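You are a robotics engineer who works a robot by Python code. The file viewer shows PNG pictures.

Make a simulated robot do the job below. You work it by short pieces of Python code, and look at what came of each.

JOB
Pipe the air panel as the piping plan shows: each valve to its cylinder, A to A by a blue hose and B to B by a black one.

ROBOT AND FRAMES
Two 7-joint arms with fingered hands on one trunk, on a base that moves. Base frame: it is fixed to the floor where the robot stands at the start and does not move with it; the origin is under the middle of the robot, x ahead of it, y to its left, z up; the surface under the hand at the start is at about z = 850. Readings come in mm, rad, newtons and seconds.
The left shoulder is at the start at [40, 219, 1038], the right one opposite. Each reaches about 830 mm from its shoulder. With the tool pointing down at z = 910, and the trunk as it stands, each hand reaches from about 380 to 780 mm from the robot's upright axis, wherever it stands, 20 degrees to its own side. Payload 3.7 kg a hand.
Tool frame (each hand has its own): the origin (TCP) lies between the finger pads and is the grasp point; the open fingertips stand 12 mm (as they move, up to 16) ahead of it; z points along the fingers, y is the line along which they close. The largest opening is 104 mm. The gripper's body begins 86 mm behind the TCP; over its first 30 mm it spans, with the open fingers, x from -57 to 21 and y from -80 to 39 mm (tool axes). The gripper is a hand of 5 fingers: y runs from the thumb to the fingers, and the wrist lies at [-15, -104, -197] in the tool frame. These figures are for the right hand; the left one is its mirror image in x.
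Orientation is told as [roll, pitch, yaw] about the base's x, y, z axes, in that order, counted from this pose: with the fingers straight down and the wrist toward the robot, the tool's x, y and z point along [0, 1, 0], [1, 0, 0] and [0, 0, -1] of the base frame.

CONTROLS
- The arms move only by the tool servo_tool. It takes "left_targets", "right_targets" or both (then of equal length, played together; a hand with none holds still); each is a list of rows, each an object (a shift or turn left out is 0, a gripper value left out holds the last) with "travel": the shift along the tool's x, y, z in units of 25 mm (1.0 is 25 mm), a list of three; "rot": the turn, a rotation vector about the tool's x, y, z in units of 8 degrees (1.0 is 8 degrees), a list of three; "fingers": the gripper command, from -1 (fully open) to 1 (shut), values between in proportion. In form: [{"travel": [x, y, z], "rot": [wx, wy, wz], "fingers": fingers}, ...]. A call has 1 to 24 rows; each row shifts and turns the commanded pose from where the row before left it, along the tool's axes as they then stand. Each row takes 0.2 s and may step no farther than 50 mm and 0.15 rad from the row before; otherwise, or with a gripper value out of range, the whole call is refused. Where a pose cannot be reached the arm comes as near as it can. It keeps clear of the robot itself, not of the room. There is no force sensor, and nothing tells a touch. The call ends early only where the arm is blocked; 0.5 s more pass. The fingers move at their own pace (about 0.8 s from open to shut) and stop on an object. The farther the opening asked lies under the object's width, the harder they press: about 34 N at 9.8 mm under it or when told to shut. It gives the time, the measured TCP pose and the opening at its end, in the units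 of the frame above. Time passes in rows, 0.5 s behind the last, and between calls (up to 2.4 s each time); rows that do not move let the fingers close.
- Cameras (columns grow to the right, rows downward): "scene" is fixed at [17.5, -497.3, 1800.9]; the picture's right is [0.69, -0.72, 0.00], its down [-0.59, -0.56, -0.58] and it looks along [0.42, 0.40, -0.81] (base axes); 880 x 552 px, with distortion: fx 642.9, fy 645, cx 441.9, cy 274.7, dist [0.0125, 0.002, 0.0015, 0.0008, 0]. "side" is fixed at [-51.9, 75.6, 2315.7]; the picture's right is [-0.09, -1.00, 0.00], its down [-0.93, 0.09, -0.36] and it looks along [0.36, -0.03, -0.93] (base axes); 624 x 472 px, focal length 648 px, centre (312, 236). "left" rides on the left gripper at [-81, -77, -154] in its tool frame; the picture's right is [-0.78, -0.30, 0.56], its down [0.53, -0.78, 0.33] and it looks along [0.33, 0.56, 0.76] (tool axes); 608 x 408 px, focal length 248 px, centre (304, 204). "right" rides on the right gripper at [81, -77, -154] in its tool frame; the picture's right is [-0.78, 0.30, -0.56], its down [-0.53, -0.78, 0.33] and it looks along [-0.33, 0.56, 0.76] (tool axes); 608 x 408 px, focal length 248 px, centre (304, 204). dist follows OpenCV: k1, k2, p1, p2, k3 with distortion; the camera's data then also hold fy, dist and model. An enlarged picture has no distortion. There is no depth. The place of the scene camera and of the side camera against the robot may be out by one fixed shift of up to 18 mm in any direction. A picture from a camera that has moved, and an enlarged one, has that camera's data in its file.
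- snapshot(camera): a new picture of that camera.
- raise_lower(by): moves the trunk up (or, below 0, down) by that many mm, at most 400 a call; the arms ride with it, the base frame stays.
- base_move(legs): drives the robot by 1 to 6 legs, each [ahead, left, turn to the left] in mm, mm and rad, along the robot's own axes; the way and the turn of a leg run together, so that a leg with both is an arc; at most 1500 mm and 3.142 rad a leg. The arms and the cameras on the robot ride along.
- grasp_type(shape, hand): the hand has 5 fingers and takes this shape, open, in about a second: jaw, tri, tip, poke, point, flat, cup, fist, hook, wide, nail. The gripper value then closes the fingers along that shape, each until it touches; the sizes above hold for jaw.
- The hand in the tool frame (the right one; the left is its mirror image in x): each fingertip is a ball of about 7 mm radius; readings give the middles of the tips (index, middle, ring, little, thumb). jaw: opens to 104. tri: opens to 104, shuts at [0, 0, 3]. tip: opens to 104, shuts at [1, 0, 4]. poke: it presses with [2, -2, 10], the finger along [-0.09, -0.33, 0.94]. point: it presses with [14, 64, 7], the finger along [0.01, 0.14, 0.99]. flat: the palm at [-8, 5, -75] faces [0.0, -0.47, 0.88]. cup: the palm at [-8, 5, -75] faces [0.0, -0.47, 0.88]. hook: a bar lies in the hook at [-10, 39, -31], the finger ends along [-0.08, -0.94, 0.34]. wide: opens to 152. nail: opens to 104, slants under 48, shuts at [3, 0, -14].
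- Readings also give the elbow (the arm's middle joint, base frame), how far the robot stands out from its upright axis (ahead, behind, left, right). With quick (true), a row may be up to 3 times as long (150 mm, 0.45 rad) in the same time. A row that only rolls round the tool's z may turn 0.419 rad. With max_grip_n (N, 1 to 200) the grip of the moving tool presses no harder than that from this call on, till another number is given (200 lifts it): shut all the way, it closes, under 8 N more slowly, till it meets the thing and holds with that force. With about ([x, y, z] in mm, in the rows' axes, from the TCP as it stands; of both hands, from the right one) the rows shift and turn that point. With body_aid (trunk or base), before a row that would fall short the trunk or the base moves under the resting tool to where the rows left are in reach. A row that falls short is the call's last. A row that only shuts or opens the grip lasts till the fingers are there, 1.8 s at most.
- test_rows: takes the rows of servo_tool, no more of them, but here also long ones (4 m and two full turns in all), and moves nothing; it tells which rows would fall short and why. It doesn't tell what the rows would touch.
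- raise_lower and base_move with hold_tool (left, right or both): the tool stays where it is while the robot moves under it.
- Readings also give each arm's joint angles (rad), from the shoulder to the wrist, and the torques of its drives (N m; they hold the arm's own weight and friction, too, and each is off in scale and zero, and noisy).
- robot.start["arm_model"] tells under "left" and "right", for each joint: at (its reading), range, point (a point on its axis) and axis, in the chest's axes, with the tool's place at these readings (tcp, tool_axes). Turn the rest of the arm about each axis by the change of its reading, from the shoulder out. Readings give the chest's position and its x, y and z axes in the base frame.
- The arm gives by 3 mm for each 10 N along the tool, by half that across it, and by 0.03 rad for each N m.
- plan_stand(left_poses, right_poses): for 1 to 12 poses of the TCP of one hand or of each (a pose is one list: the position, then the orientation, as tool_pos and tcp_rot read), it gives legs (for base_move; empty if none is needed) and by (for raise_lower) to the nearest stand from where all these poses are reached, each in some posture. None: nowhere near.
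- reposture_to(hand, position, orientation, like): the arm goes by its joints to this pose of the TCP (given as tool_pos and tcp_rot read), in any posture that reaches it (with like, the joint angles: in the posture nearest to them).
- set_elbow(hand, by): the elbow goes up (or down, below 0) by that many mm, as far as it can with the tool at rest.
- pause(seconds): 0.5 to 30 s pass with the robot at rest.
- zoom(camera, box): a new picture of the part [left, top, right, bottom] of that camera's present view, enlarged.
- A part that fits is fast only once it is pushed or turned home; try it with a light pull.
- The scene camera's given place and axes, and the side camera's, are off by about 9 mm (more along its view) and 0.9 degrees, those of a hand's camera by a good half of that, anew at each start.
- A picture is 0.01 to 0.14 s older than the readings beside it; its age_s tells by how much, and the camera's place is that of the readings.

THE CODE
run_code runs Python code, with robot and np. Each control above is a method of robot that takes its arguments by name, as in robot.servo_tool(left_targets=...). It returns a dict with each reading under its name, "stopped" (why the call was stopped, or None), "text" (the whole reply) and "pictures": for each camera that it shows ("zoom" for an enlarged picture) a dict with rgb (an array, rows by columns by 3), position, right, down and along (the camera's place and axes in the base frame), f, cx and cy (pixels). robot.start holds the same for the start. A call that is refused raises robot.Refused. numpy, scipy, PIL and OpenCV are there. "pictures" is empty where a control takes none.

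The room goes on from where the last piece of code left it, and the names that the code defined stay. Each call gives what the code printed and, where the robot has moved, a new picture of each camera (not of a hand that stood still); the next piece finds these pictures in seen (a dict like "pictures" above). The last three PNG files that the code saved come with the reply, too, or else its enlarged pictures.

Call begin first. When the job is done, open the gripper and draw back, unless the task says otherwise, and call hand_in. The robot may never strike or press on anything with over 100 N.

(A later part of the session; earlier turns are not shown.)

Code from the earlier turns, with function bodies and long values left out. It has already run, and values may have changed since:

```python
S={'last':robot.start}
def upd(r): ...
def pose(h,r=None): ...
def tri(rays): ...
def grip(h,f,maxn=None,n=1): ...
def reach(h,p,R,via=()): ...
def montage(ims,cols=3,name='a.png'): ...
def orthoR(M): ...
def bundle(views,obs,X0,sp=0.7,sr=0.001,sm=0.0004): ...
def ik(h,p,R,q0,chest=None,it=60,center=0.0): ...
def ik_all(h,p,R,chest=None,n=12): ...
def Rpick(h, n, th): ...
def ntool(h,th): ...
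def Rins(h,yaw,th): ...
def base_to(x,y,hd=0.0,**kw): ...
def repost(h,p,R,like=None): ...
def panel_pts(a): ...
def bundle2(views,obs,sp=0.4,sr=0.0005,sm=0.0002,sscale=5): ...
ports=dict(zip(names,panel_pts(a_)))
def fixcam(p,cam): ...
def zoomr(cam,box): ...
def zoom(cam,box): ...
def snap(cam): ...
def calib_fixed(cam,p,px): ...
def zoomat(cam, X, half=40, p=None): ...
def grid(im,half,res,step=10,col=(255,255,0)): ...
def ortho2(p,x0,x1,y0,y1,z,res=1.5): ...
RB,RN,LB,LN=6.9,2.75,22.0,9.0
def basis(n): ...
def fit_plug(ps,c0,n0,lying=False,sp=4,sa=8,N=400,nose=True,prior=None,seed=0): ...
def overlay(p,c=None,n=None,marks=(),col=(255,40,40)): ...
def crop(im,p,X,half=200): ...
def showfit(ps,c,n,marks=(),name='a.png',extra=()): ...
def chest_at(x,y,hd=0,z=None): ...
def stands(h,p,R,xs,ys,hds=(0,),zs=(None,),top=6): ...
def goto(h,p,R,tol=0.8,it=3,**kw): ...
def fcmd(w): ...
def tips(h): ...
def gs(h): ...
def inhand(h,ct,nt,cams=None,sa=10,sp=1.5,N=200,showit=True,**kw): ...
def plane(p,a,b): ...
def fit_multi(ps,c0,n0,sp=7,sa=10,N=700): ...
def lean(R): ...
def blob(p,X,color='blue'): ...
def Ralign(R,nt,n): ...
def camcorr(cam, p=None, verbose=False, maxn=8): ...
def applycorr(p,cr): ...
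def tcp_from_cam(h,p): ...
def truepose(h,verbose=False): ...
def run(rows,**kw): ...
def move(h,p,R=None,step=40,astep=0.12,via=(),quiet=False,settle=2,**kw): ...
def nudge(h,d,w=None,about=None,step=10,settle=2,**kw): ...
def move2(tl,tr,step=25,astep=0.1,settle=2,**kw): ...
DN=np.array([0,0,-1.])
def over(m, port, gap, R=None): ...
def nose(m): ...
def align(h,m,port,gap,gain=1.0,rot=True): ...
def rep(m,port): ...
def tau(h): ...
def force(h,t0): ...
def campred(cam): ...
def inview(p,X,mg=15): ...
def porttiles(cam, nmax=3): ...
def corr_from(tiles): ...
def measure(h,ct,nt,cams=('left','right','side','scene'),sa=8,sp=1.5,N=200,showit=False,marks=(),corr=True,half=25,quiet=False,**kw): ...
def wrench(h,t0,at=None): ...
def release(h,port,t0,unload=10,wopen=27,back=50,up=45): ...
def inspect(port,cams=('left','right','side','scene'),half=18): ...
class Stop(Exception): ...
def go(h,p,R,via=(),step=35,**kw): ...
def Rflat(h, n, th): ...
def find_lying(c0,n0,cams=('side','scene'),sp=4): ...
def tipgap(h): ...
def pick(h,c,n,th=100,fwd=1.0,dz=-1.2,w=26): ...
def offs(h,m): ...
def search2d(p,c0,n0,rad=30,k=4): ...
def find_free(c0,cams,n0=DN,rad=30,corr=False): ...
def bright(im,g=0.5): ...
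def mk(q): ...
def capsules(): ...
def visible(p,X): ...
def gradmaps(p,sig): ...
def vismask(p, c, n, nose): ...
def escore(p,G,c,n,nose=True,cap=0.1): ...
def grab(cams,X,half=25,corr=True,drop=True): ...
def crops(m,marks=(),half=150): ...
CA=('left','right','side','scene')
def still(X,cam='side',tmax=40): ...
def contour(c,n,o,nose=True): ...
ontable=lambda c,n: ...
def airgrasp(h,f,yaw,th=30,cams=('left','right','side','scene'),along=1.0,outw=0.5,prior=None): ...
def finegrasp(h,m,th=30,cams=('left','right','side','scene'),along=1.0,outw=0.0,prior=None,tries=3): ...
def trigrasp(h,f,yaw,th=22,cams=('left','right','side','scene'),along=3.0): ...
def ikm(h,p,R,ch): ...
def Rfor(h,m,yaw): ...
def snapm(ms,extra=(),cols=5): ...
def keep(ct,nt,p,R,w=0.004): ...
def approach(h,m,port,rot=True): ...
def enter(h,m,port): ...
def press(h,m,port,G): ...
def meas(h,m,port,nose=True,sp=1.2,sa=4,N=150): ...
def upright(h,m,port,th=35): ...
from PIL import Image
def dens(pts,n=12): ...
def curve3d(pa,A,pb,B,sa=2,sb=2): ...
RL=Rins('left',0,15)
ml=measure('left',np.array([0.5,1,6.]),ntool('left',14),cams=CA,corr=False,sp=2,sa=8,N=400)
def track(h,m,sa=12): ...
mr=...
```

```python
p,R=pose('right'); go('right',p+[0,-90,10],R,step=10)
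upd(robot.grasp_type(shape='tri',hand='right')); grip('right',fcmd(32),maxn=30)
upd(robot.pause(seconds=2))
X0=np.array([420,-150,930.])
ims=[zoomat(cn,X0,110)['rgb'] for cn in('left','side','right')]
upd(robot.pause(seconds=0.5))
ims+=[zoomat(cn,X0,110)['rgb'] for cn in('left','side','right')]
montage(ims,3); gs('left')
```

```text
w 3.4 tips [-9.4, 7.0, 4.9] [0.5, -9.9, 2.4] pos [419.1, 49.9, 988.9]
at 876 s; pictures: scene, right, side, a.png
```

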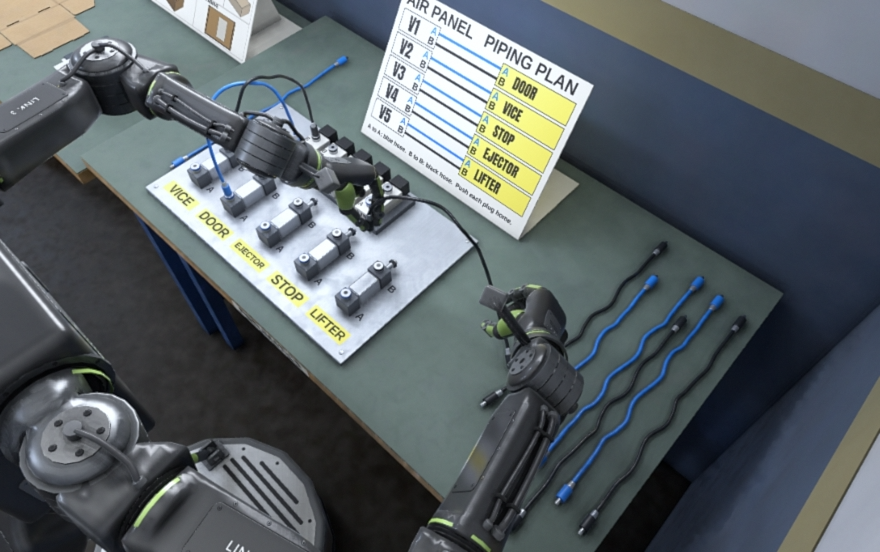

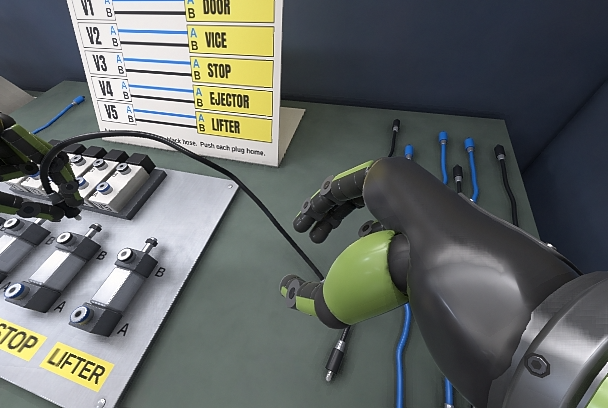

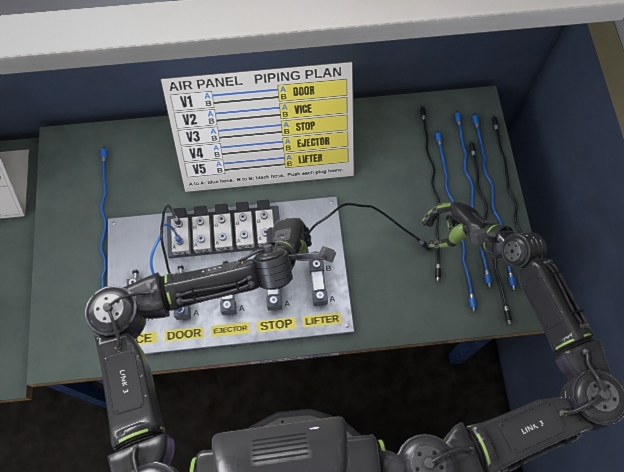

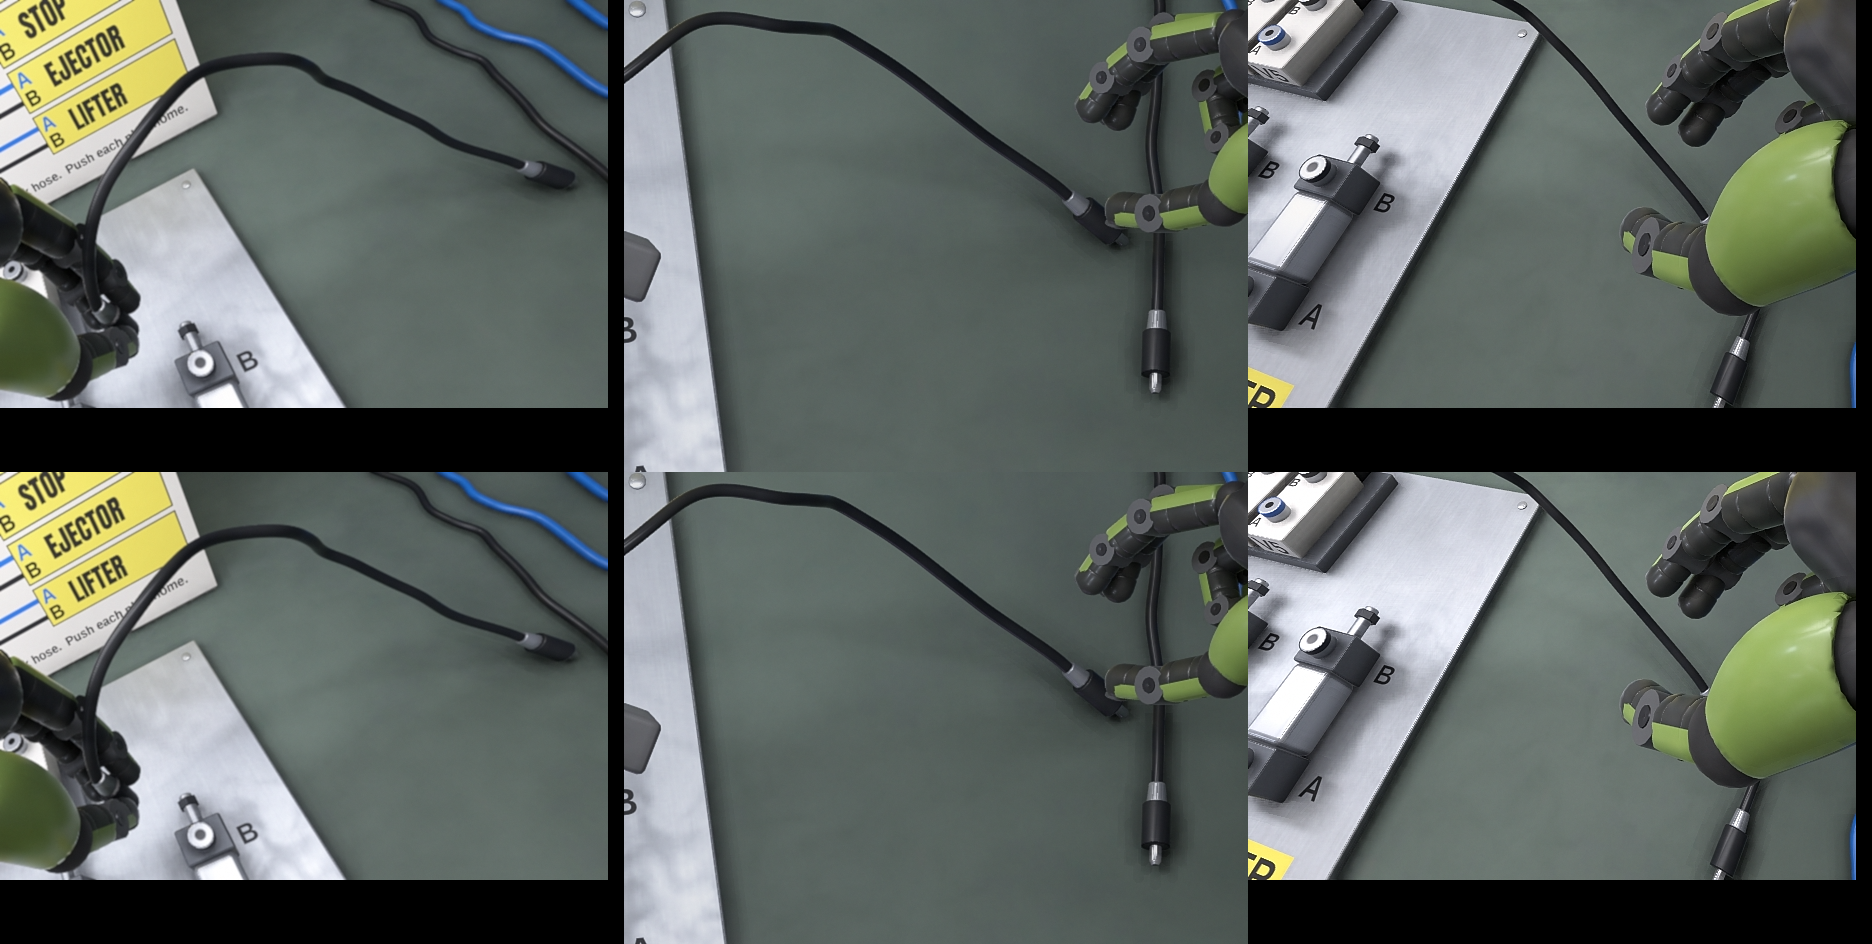

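```python
ml=track('left',ml,6)
go('right',np.array([420,-270,1010.]),Rins('right',0,30),step=20)
go('left',np.array([410,30,1100.]),Rins('left',0,0),step=8)
upd(robot.pause(seconds=2))
X0=np.array([430,-190,910.])
ims=[zoomat(cn,X0,110)['rgb'] for cn in('left','side','right')]
upd(robot.pause(seconds=0.5))
ims+=[zoomat(cn,X0,110)['rgb'] for cn in('left','side','right')]
montage(ims,3); gs('left')
```

```text
t 876.0 c [420.5  49.1 982.9] n [-0.144 -0.03  -0.989] s [0.32, 0.33, 0.22, 0.34] np [0, 0] ct [0.2 1.6 6.6] th 13.2 ny -0.14
   plug vs pinch: along 3.5 outward -3.9 gap 19.7 w 3.4
w 3.4 tips [-9.4, 7.0, 4.9] [0.5, -9.9, 2.4] pos [409.6, 30.9, 1100.2]
at 883 s; pictures: scene, right, left, side, a.png
```

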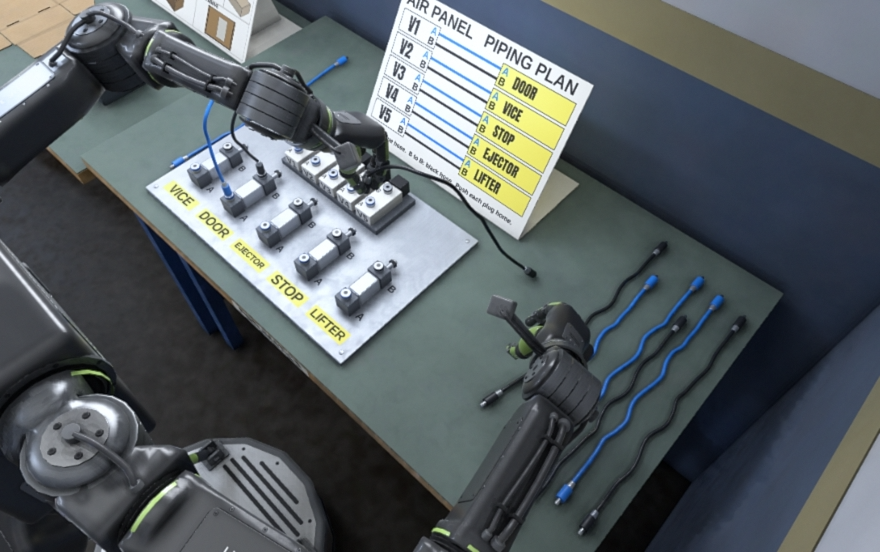

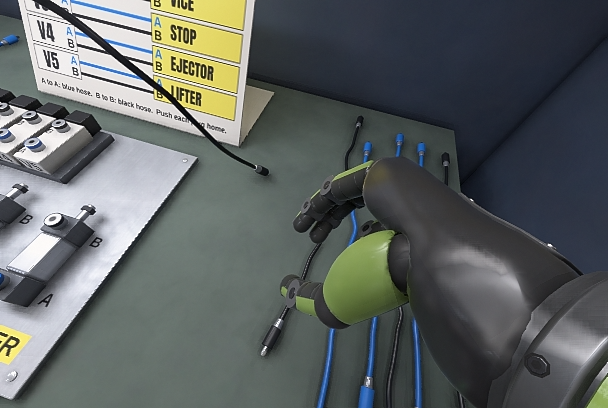

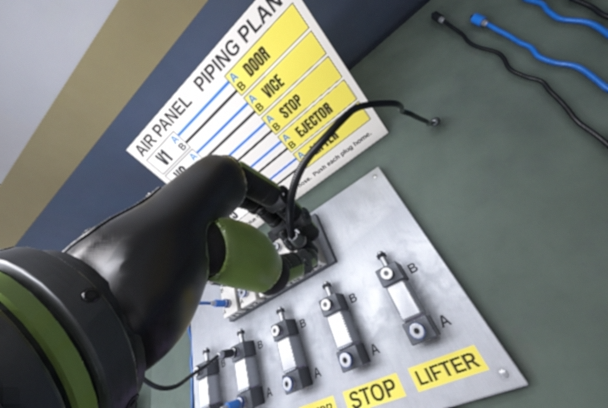

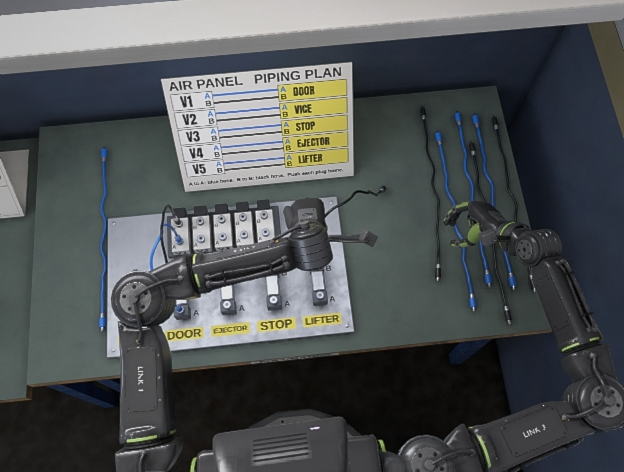

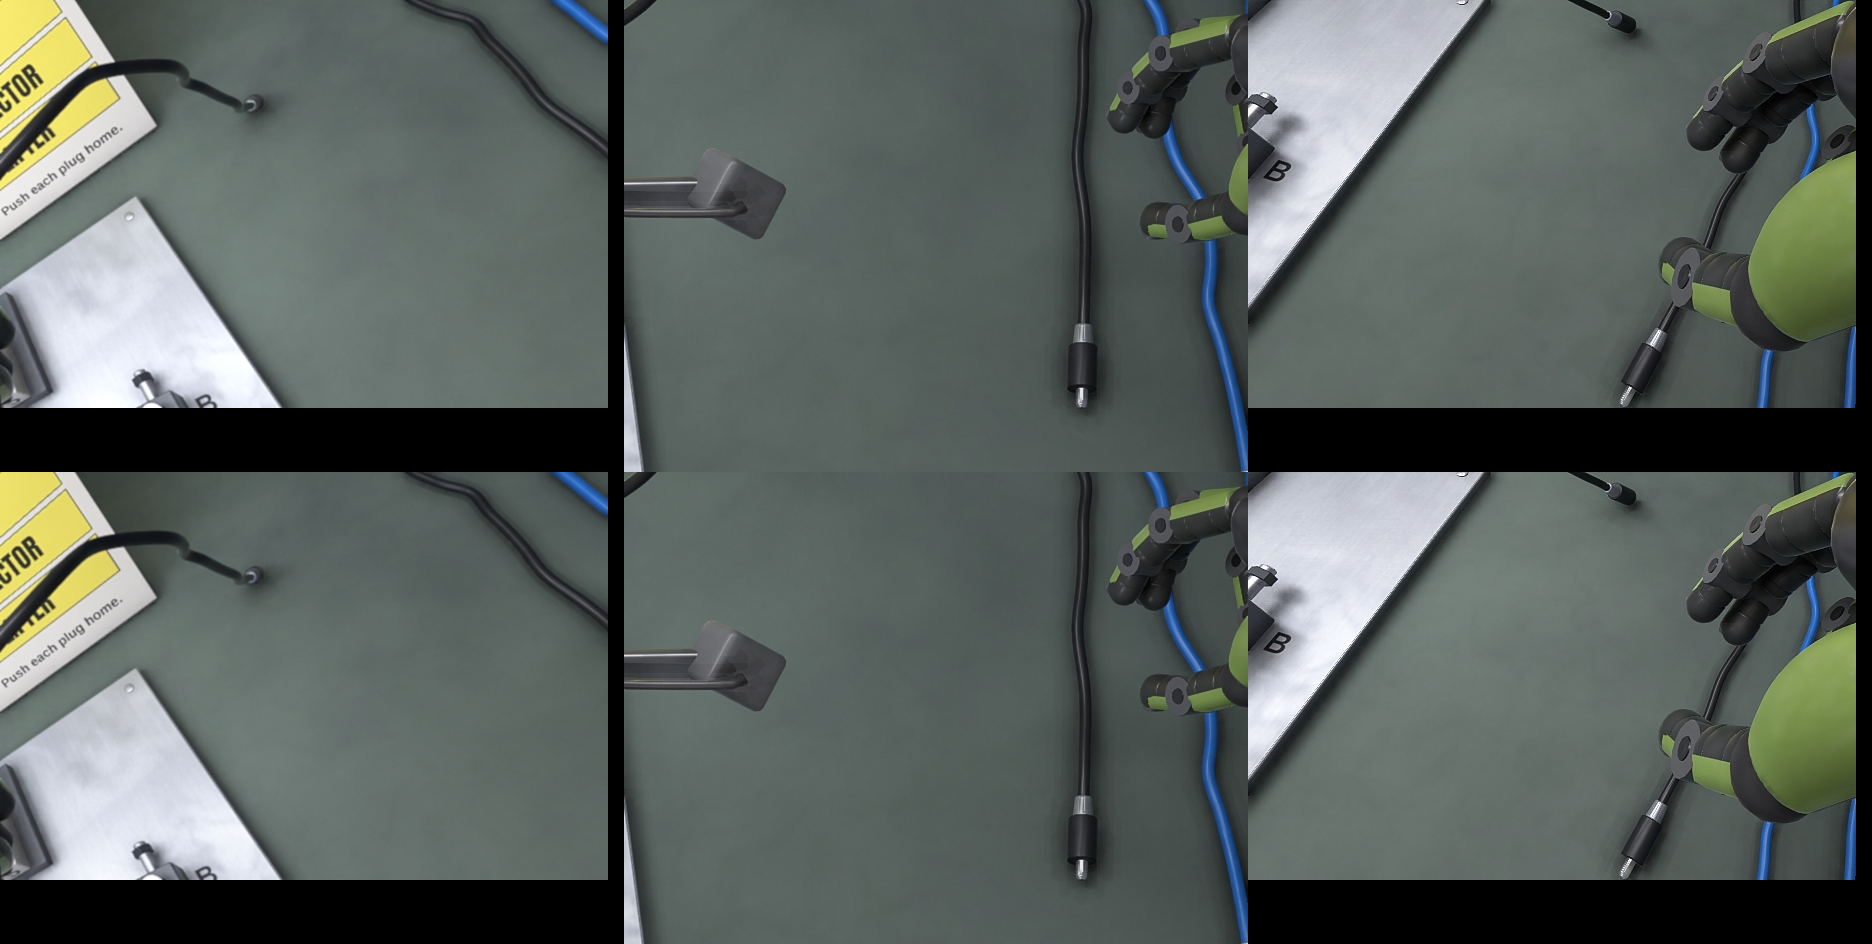

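```python
go('left',np.array([385,-20,1165.]),Rins('left',-25,0),step=6,astep=0.03)
upd(robot.pause(seconds=2))
X0=np.array([480,-180,900.])
ims=[zoomat(cn,X0,110)['rgb'] for cn in('left','side','right')]
upd(robot.pause(seconds=0.5))
ims+=[zoomat(cn,X0,110)['rgb'] for cn in('left','side','right')]
montage(ims,3); gs('left')
```

```text
w 3.4 tips [-9.4, 7.0, 4.9] [0.5, -9.9, 2.4] pos [386.5, -21.0, 1166.4]
at 890 s; pictures: scene, left, side, a.png
```

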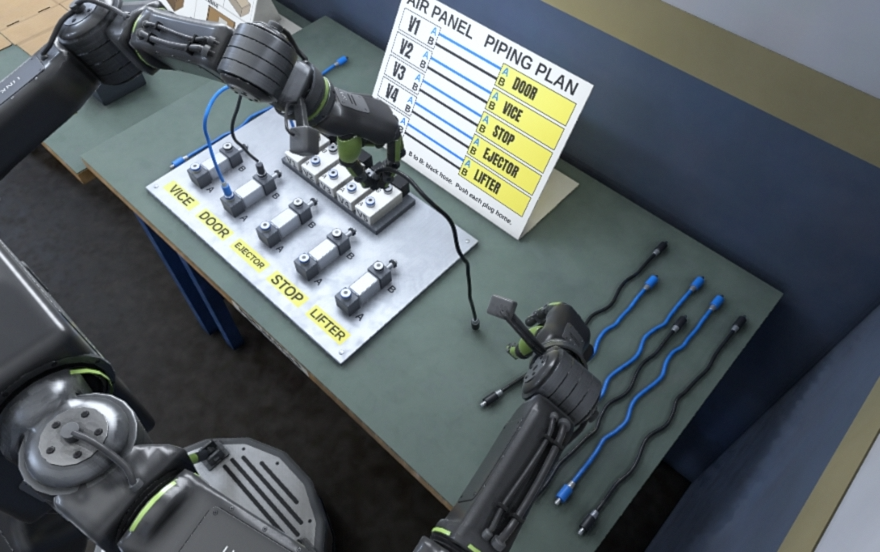

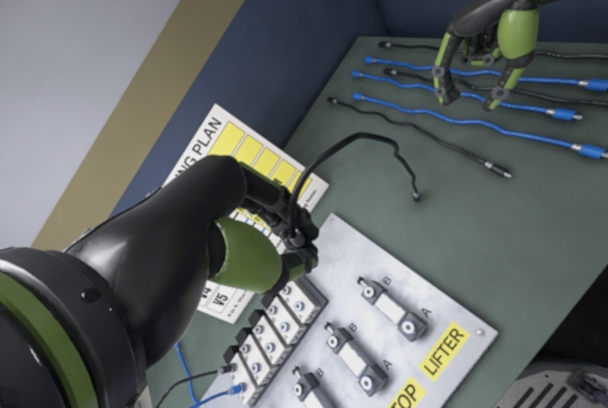

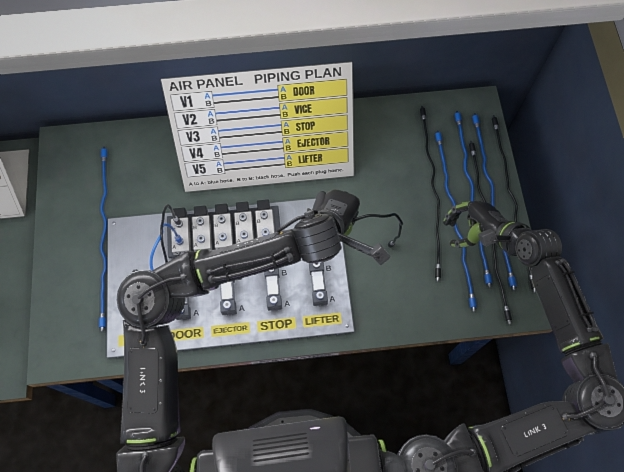

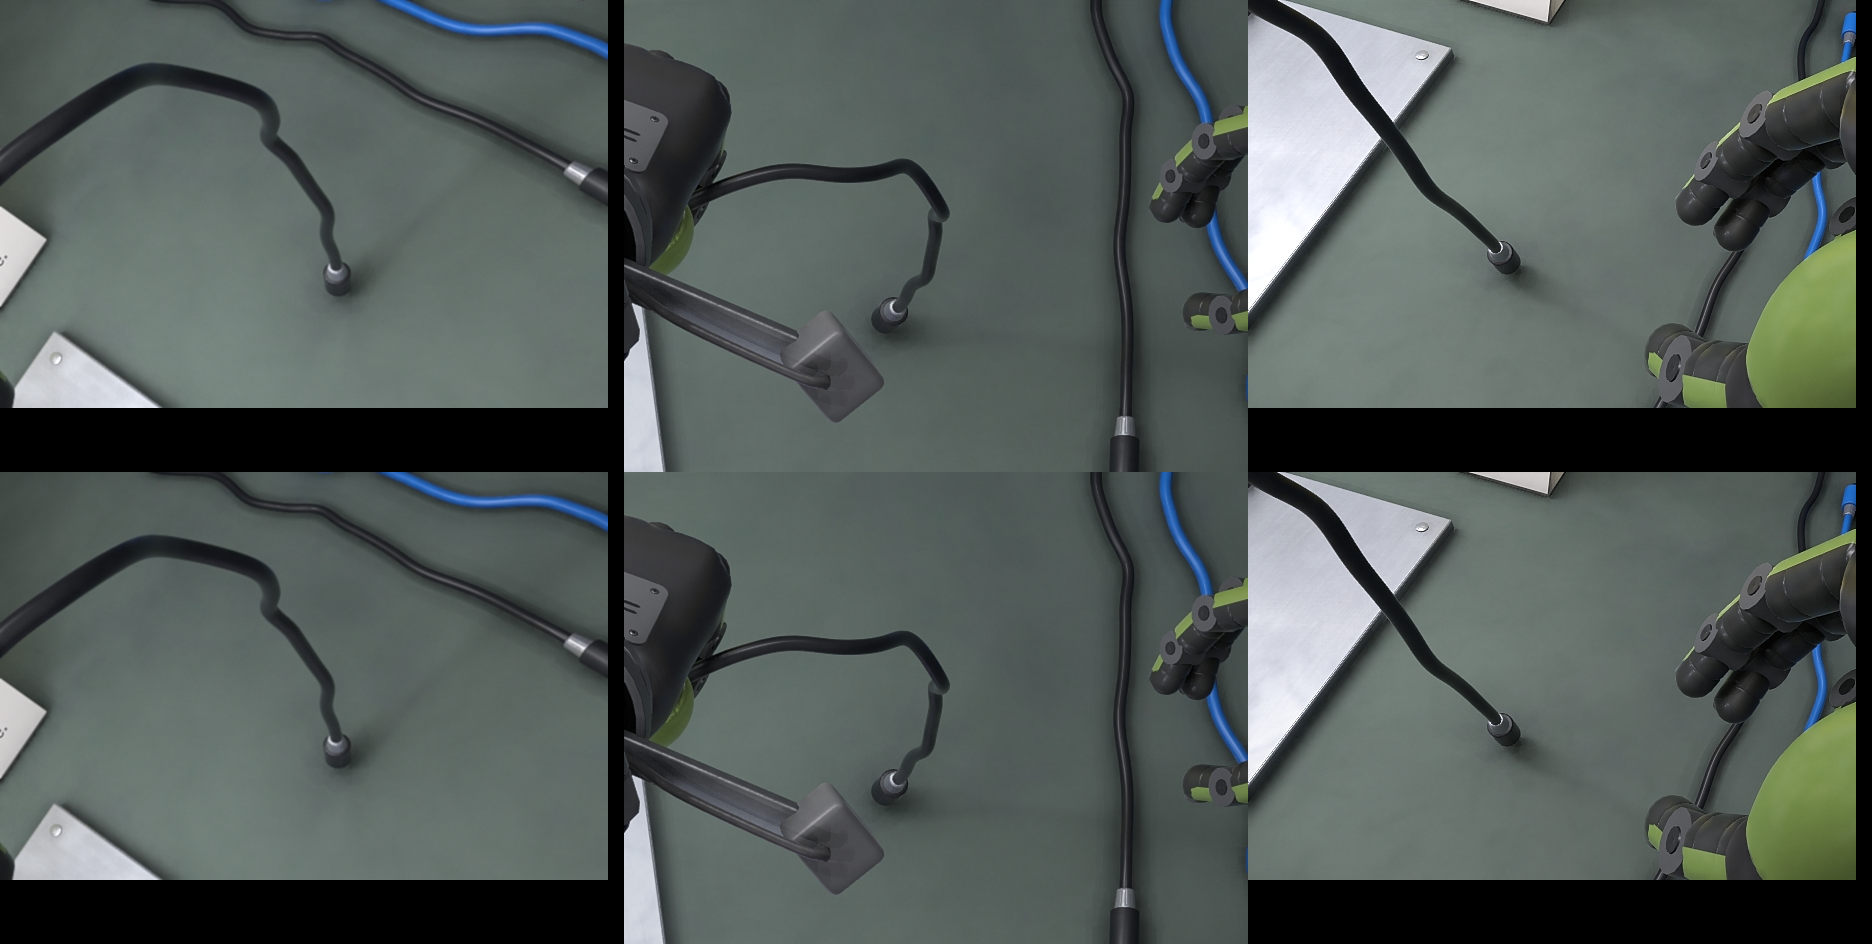

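```python
go('right',np.array([440,-205,925.]),Rins('right',-10,22),via=[(np.array([430,-230,985.]),Rins('right',-10,22))],step=20)
f=find_free(np.array([460,-155,870.]),CA,rad=25)
print('nose z',(f['c']+f['n']*(LB/2+LN))[2]); snapm([f])
```

```text
free plug [ 442.3 -167.2  877.1] [ 0.112 -0.095 -0.989] 0.15
nose z 857.2947886417137
at 893 s; pictures: scene, right, side, a.png
```

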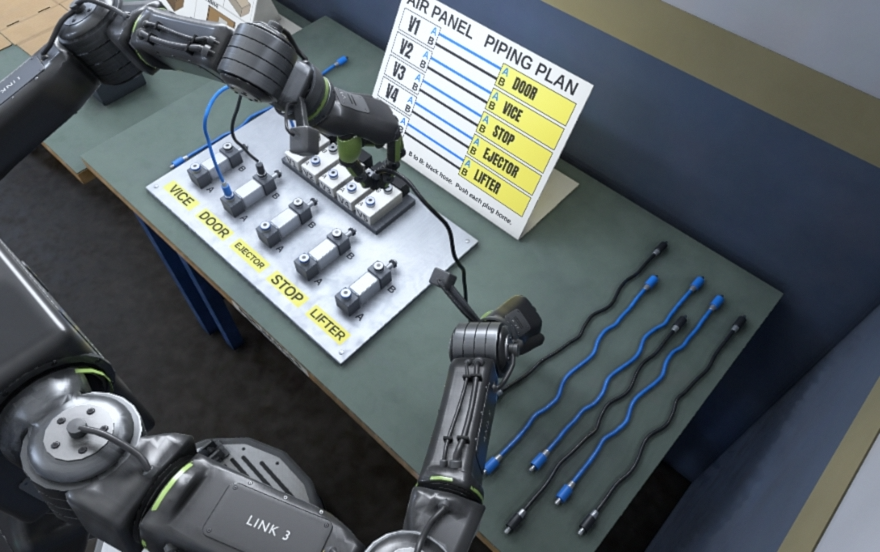

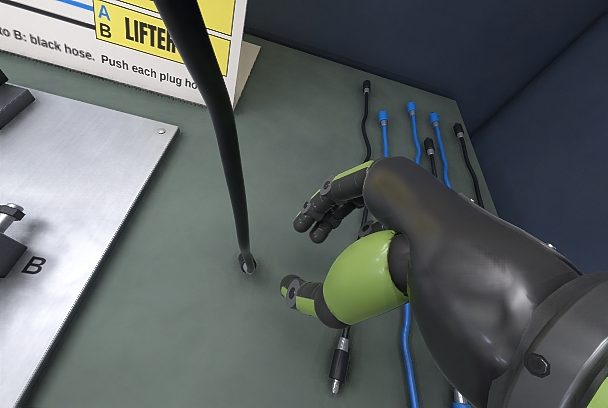

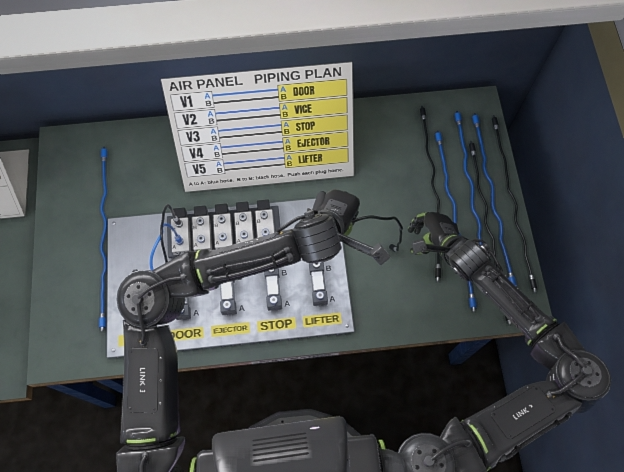

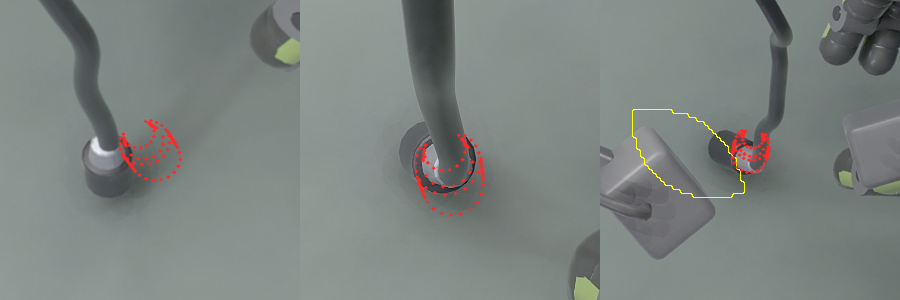

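```python
Image.fromarray(np.zeros((8,8,3),np.uint8)).save('a.png')
```

```text
at 893 s; pictures: a.png
```

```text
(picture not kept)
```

```python
def find_any(c0,cams=CA,rad=25,tilts=(0,25,47),n0=DN,stand=True):
    c0=np.array(c0,float); ps=grab(cams,c0,rad+22,corr=False); n0,a_,b_=basis(n0)
    ns=[]
    for t in tilts:
        ns+=[n0] if t==0 else [n0*np.cos(np.radians(t))+np.sin(np.radians(t))*(np.cos(u)*a_+np.sin(u)*b_) for u in np.arange(8)*np.pi/4]
    Gs=[gradmaps(p,max(0.9,0.8*p['f']/((c0-p['position'])@p['along']))) for p in ps]; cand=[]
    for n in ns:
        cs=[search2d(p,c0,n,rad,k=3) for p in ps]
        for i in range(len(ps)):
            for j in range(i):
                for s1,r1 in cs[i]:
                    for s2,r2 in cs[j]:
                        X,e=tri([r1,r2])
                        if e[0]<2.5 and np.linalg.norm(X-c0)<2*rad:
                            cand.append((np.mean([escore(p,G,X,n) for p,G in zip(ps,Gs)])-(0.1*ontable(X,n) if stand else 0),X,n))
    if not cand: montage([p['rgb'] for p in ps]); raise Stop('no plug found')
    cand.sort(key=lambda q:-q[0]); res=[fit_plug(ps,X,n,sp=1.5,sa=10,N=100) for _,X,n in cand[:4]]
    c,n,s=max(res,key=lambda r:r[2]); tl=np.degrees(np.arccos(-n[2]))
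    print('free plug',c.round(1),n,'%.2f'%s,'tilt %.0f'%tl,'nose z %.1f'%(c+n*(LB/2+LN))[2])
    return dict(c=c,n=n,s=s,ps=ps,tilt=tl)
import time as _t
t0=_t.time(); f0=find_any([448,-160,868]); print(_t.time()-t0)
nudge('left',np.array([0,0,4.]),step=1.5); upd(robot.pause(seconds=3))
f=find_any(f0['c']); snapm([f0,f],cols=3)
```

```text
free plug [ 443.8 -164.4  862.3] [ 0.609  0.251 -0.752] 0.30 tilt 41 nose z 847.3
34.54419207572937
free plug [ 434.4 -166.8  861.6] [ 0.665  0.244 -0.706] 0.30 tilt 45 nose z 847.4
at 903 s; pictures: scene, side, a.png
```

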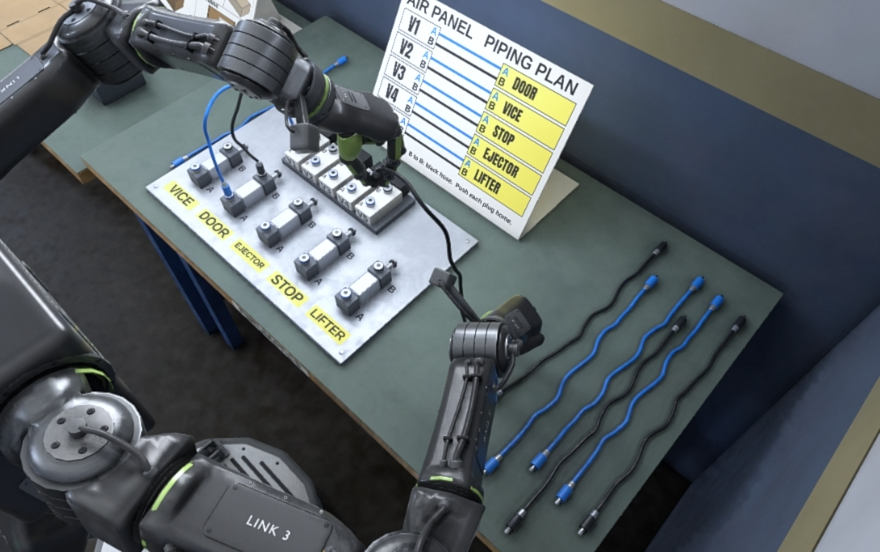

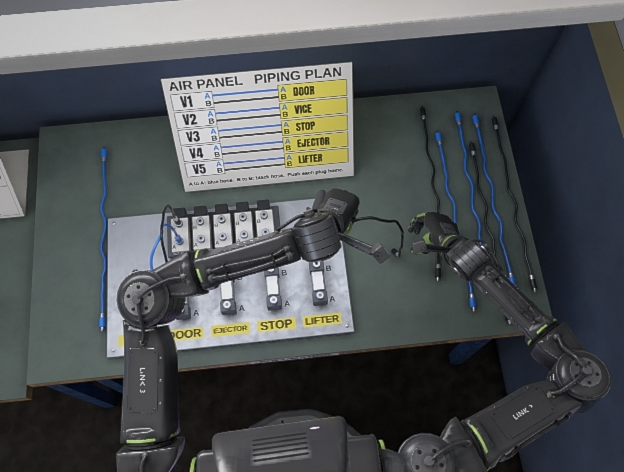

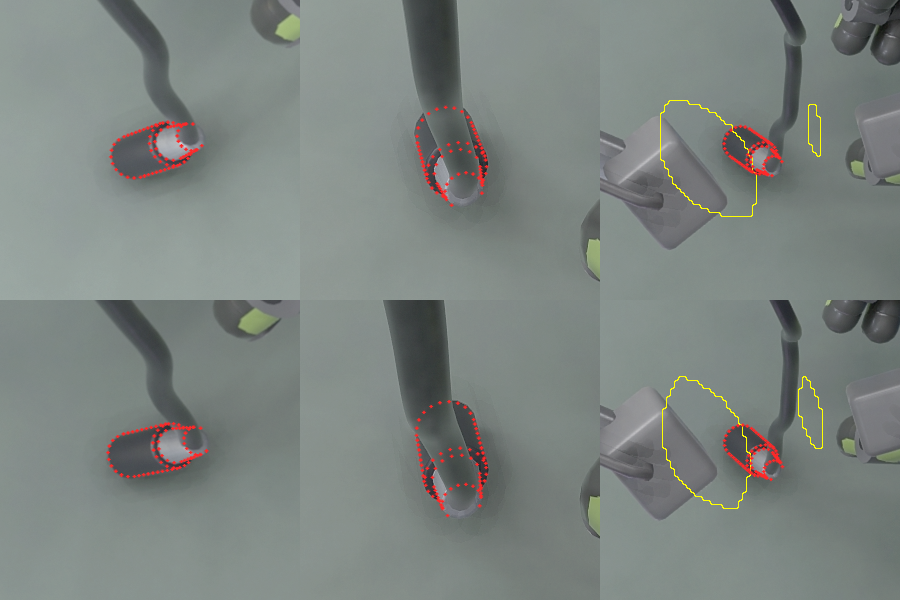

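```python
ml=track('left',ml,6)
nudge('left',np.array([0,0,14.]),step=2); upd(robot.pause(seconds=3))
X0=np.array([430,-165,880.])
ims=[zoomat(cn,X0,50)['rgb'] for cn in('left','side','right')]
upd(robot.pause(seconds=0.5))
ims+=[zoomat(cn,X0,50)['rgb'] for cn in('left','side','right')]
montage(ims,3); gs('left')
```

```text
t 903.1 c [ 387.8  -20.1 1162. ] n [-0.051  0.311 -0.949] s [0.37, 0.32] np [0, 0] ct [0.9 1.3 6.5] th 15.1 ny -0.18
   plug vs pinch: along 3.6 outward -4.4 gap 19.7 w 3.4
w 3.4 tips [-9.4, 7.0, 4.9] [0.5, -9.9, 2.4] pos [386.0, -21.4, 1181.0]
at 909 s; pictures: scene, left, side, a.png
```

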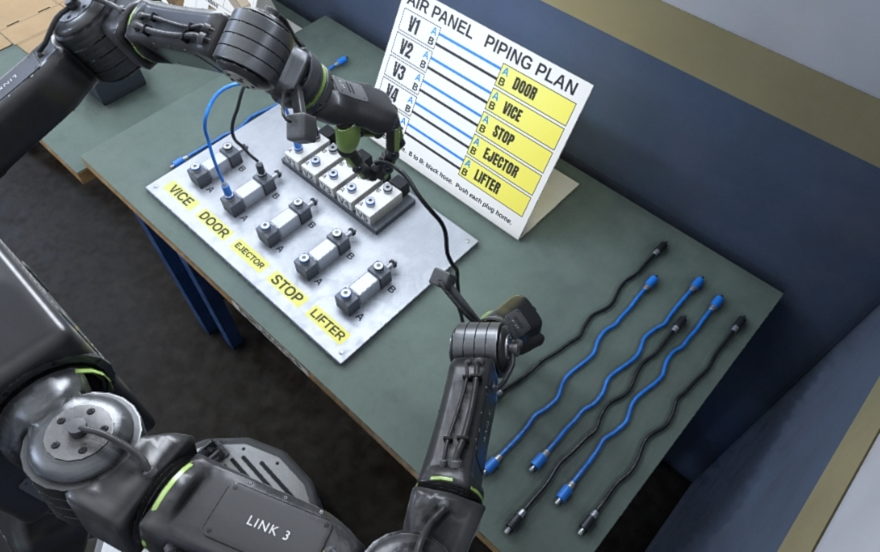

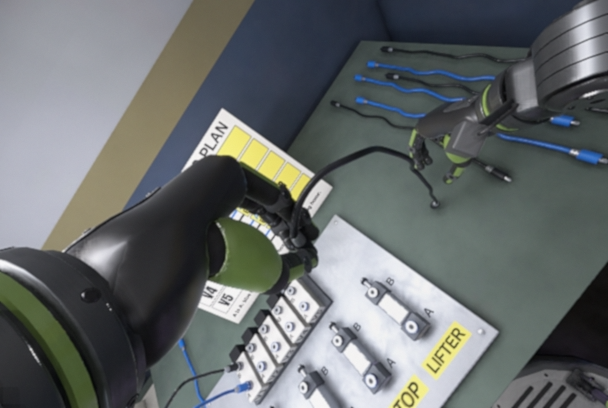

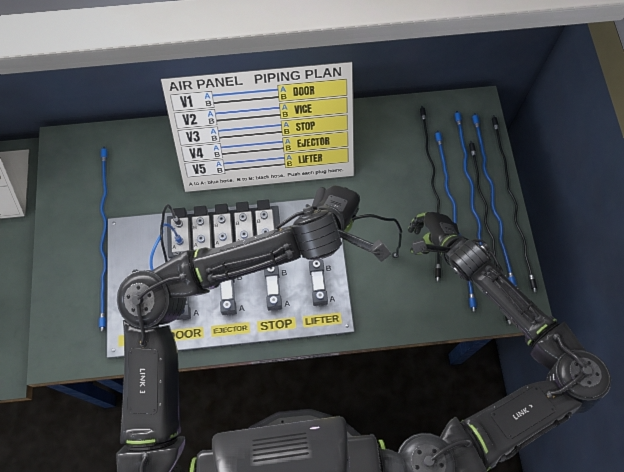

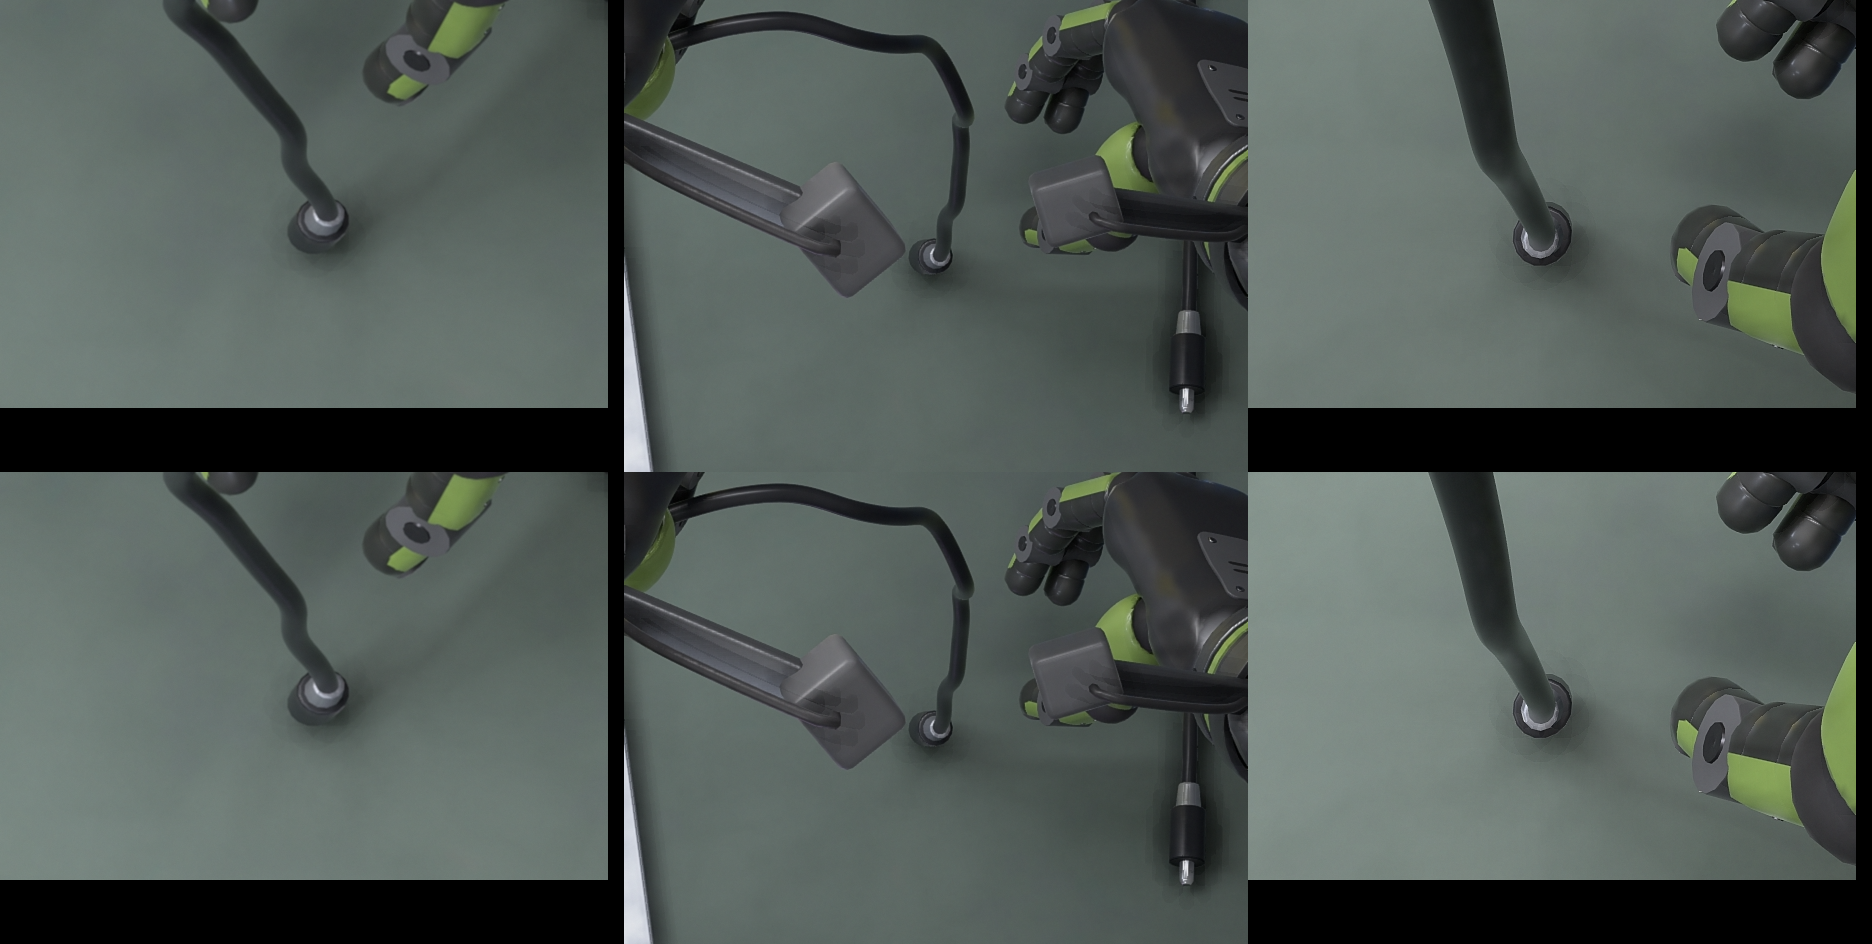

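```python
nudge('left',np.array([0,0,4.]),step=2); upd(robot.pause(seconds=1))
f=find_any([430,-166,868],rad=14,tilts=(0,20)); snapm([f])
if f['tilt']<22 and f['s']>0.25:
    mr=trigrasp('right',f,yaw=-10); snapm([f,mr],cols=4)
```

```text
free plug [ 416.4 -163.1  874.4] [ 0.161 -0.001 -0.987] 0.31 tilt 9 nose z 854.7
t 912.9 c [ 416.  -163.9  870.3] n [ 0.154  0.02  -0.988] s [0.36, 0.31, 0.18] np [0, 0] ct [-3.1 -2.5 11.4] th 20.3 ny 0.07
t 913.8 c [ 416.3 -163.1  871.3] n [ 0.187 -0.041 -0.982] s [0.3, 0.22, 0.29] np [0, 0] ct [-0.2 -0.9  4.9] th 23.4 ny 0.11
t 918.1 c [ 418.3 -162.2  869.8] n [ 0.075  0.087 -0.993] s [0.31, 0.19, 0.25] np [0, 0] ct [0.3 0.9 6.9] th 17.3 ny -0.02
[[8.4, 9.3, 4.4], [-8.5, 9.0, 3.9], [0.1, -10.7, 3.0]] 6.1
at 918 s; pictures: scene, right, left, side, a.png
```

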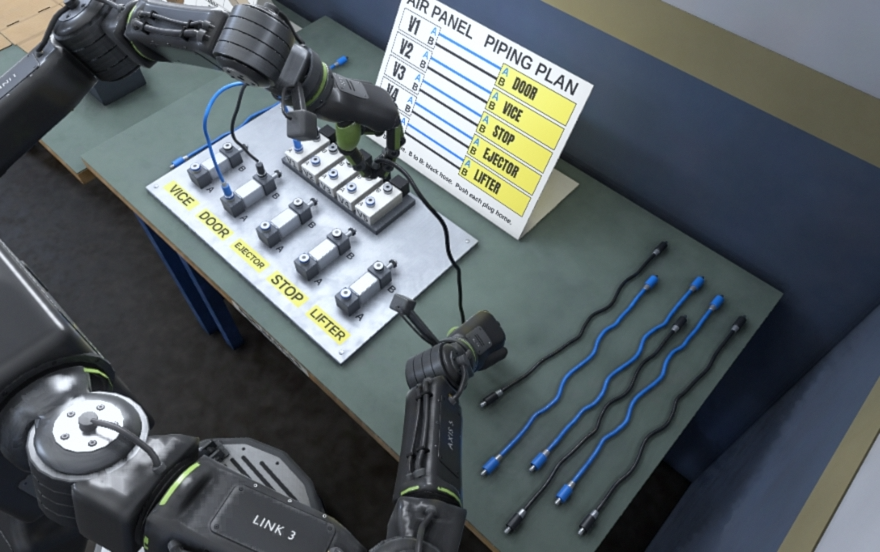

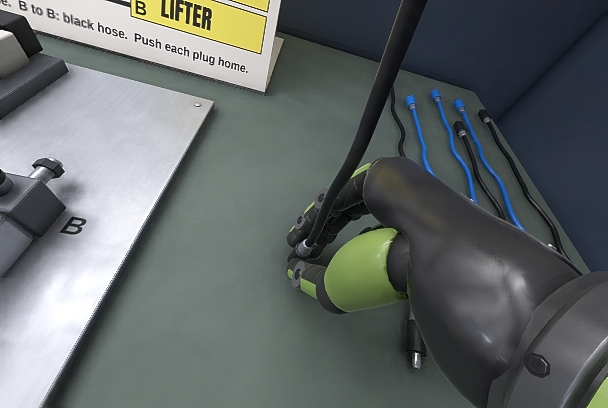

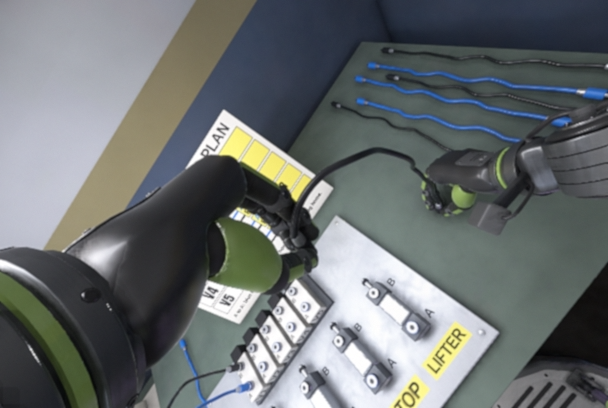

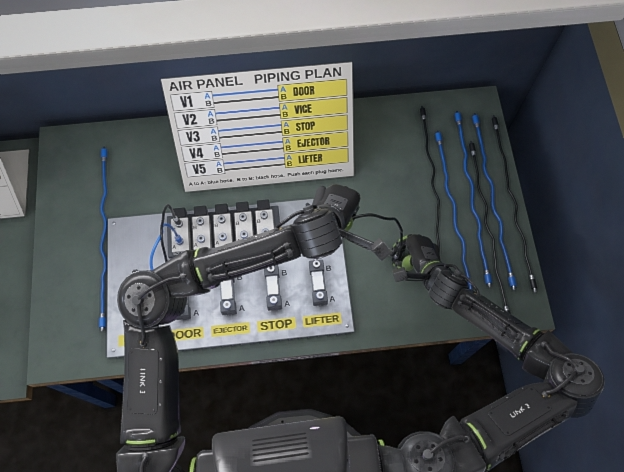

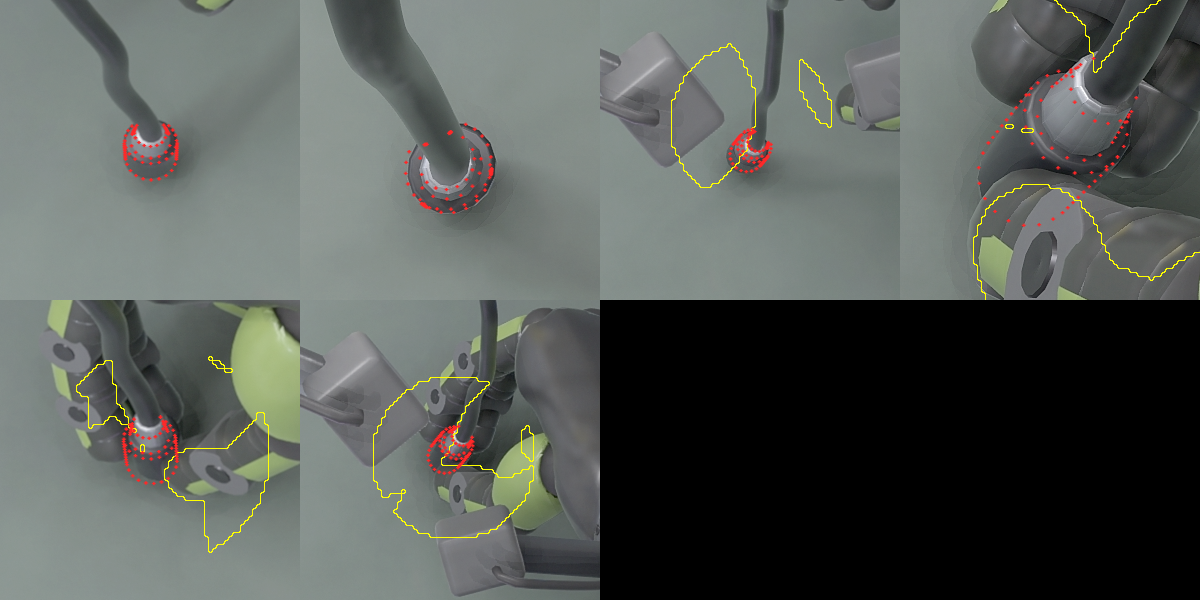

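```python
nudge('right',np.array([0,0,25.]),step=8)
move2((np.array([385,40,1170.]),Rins('left',-15,12)),(np.array([440,-130,1050.]),Rins('right',0,15)),step=20)
RLi=Rfor('left',ml,-5); RRi=Rfor('right',mr,35)
move2((np.array([345,224,1165.]),RLi),(np.array([470,60,1150.]),RRi),step=22)
base_to(-40,335)
ml=track('left',ml,6); mr=track('right',mr,6)
snapm([ml,mr],cols=4)
for h,port,R in(('left','VICEB',RLi),('right','V2B',RRi)): print(reach(h,ports[port]+[0,0,10],R)[0])
```

```text
move2 err [ 1.8 -0.5  2.1] [-0.6 -1.7  0.2]
move2 err [-2.8  0.3 -4. ] [-1.4  1.7  1.5]
base [-38.6, 342.3, -0.005]
t 927.6 c [ 410.1  445.2 1160.5] n [ 0.039 -0.047 -0.998] s [0.28, 0.33, 0.36] np [0, 0] ct [1.1 0.6 7.5] th 12.4 ny -0.14
   plug vs pinch: along 4.6 outward -4.6 gap 19.7 w 3.4
t 927.6 c [ 534.   282.  1141.6] n [-0.052  0.03  -0.998] s [0.18, 0.22] np [0, 0] ct [-1.1  2.4  5.7] th 13.9 ny -0.04
   plug vs pinch: along 3.7 outward -4.9 gap 12.7 w 0.0
True
True
at 928 s; pictures: scene, right, left, side, a.png
```

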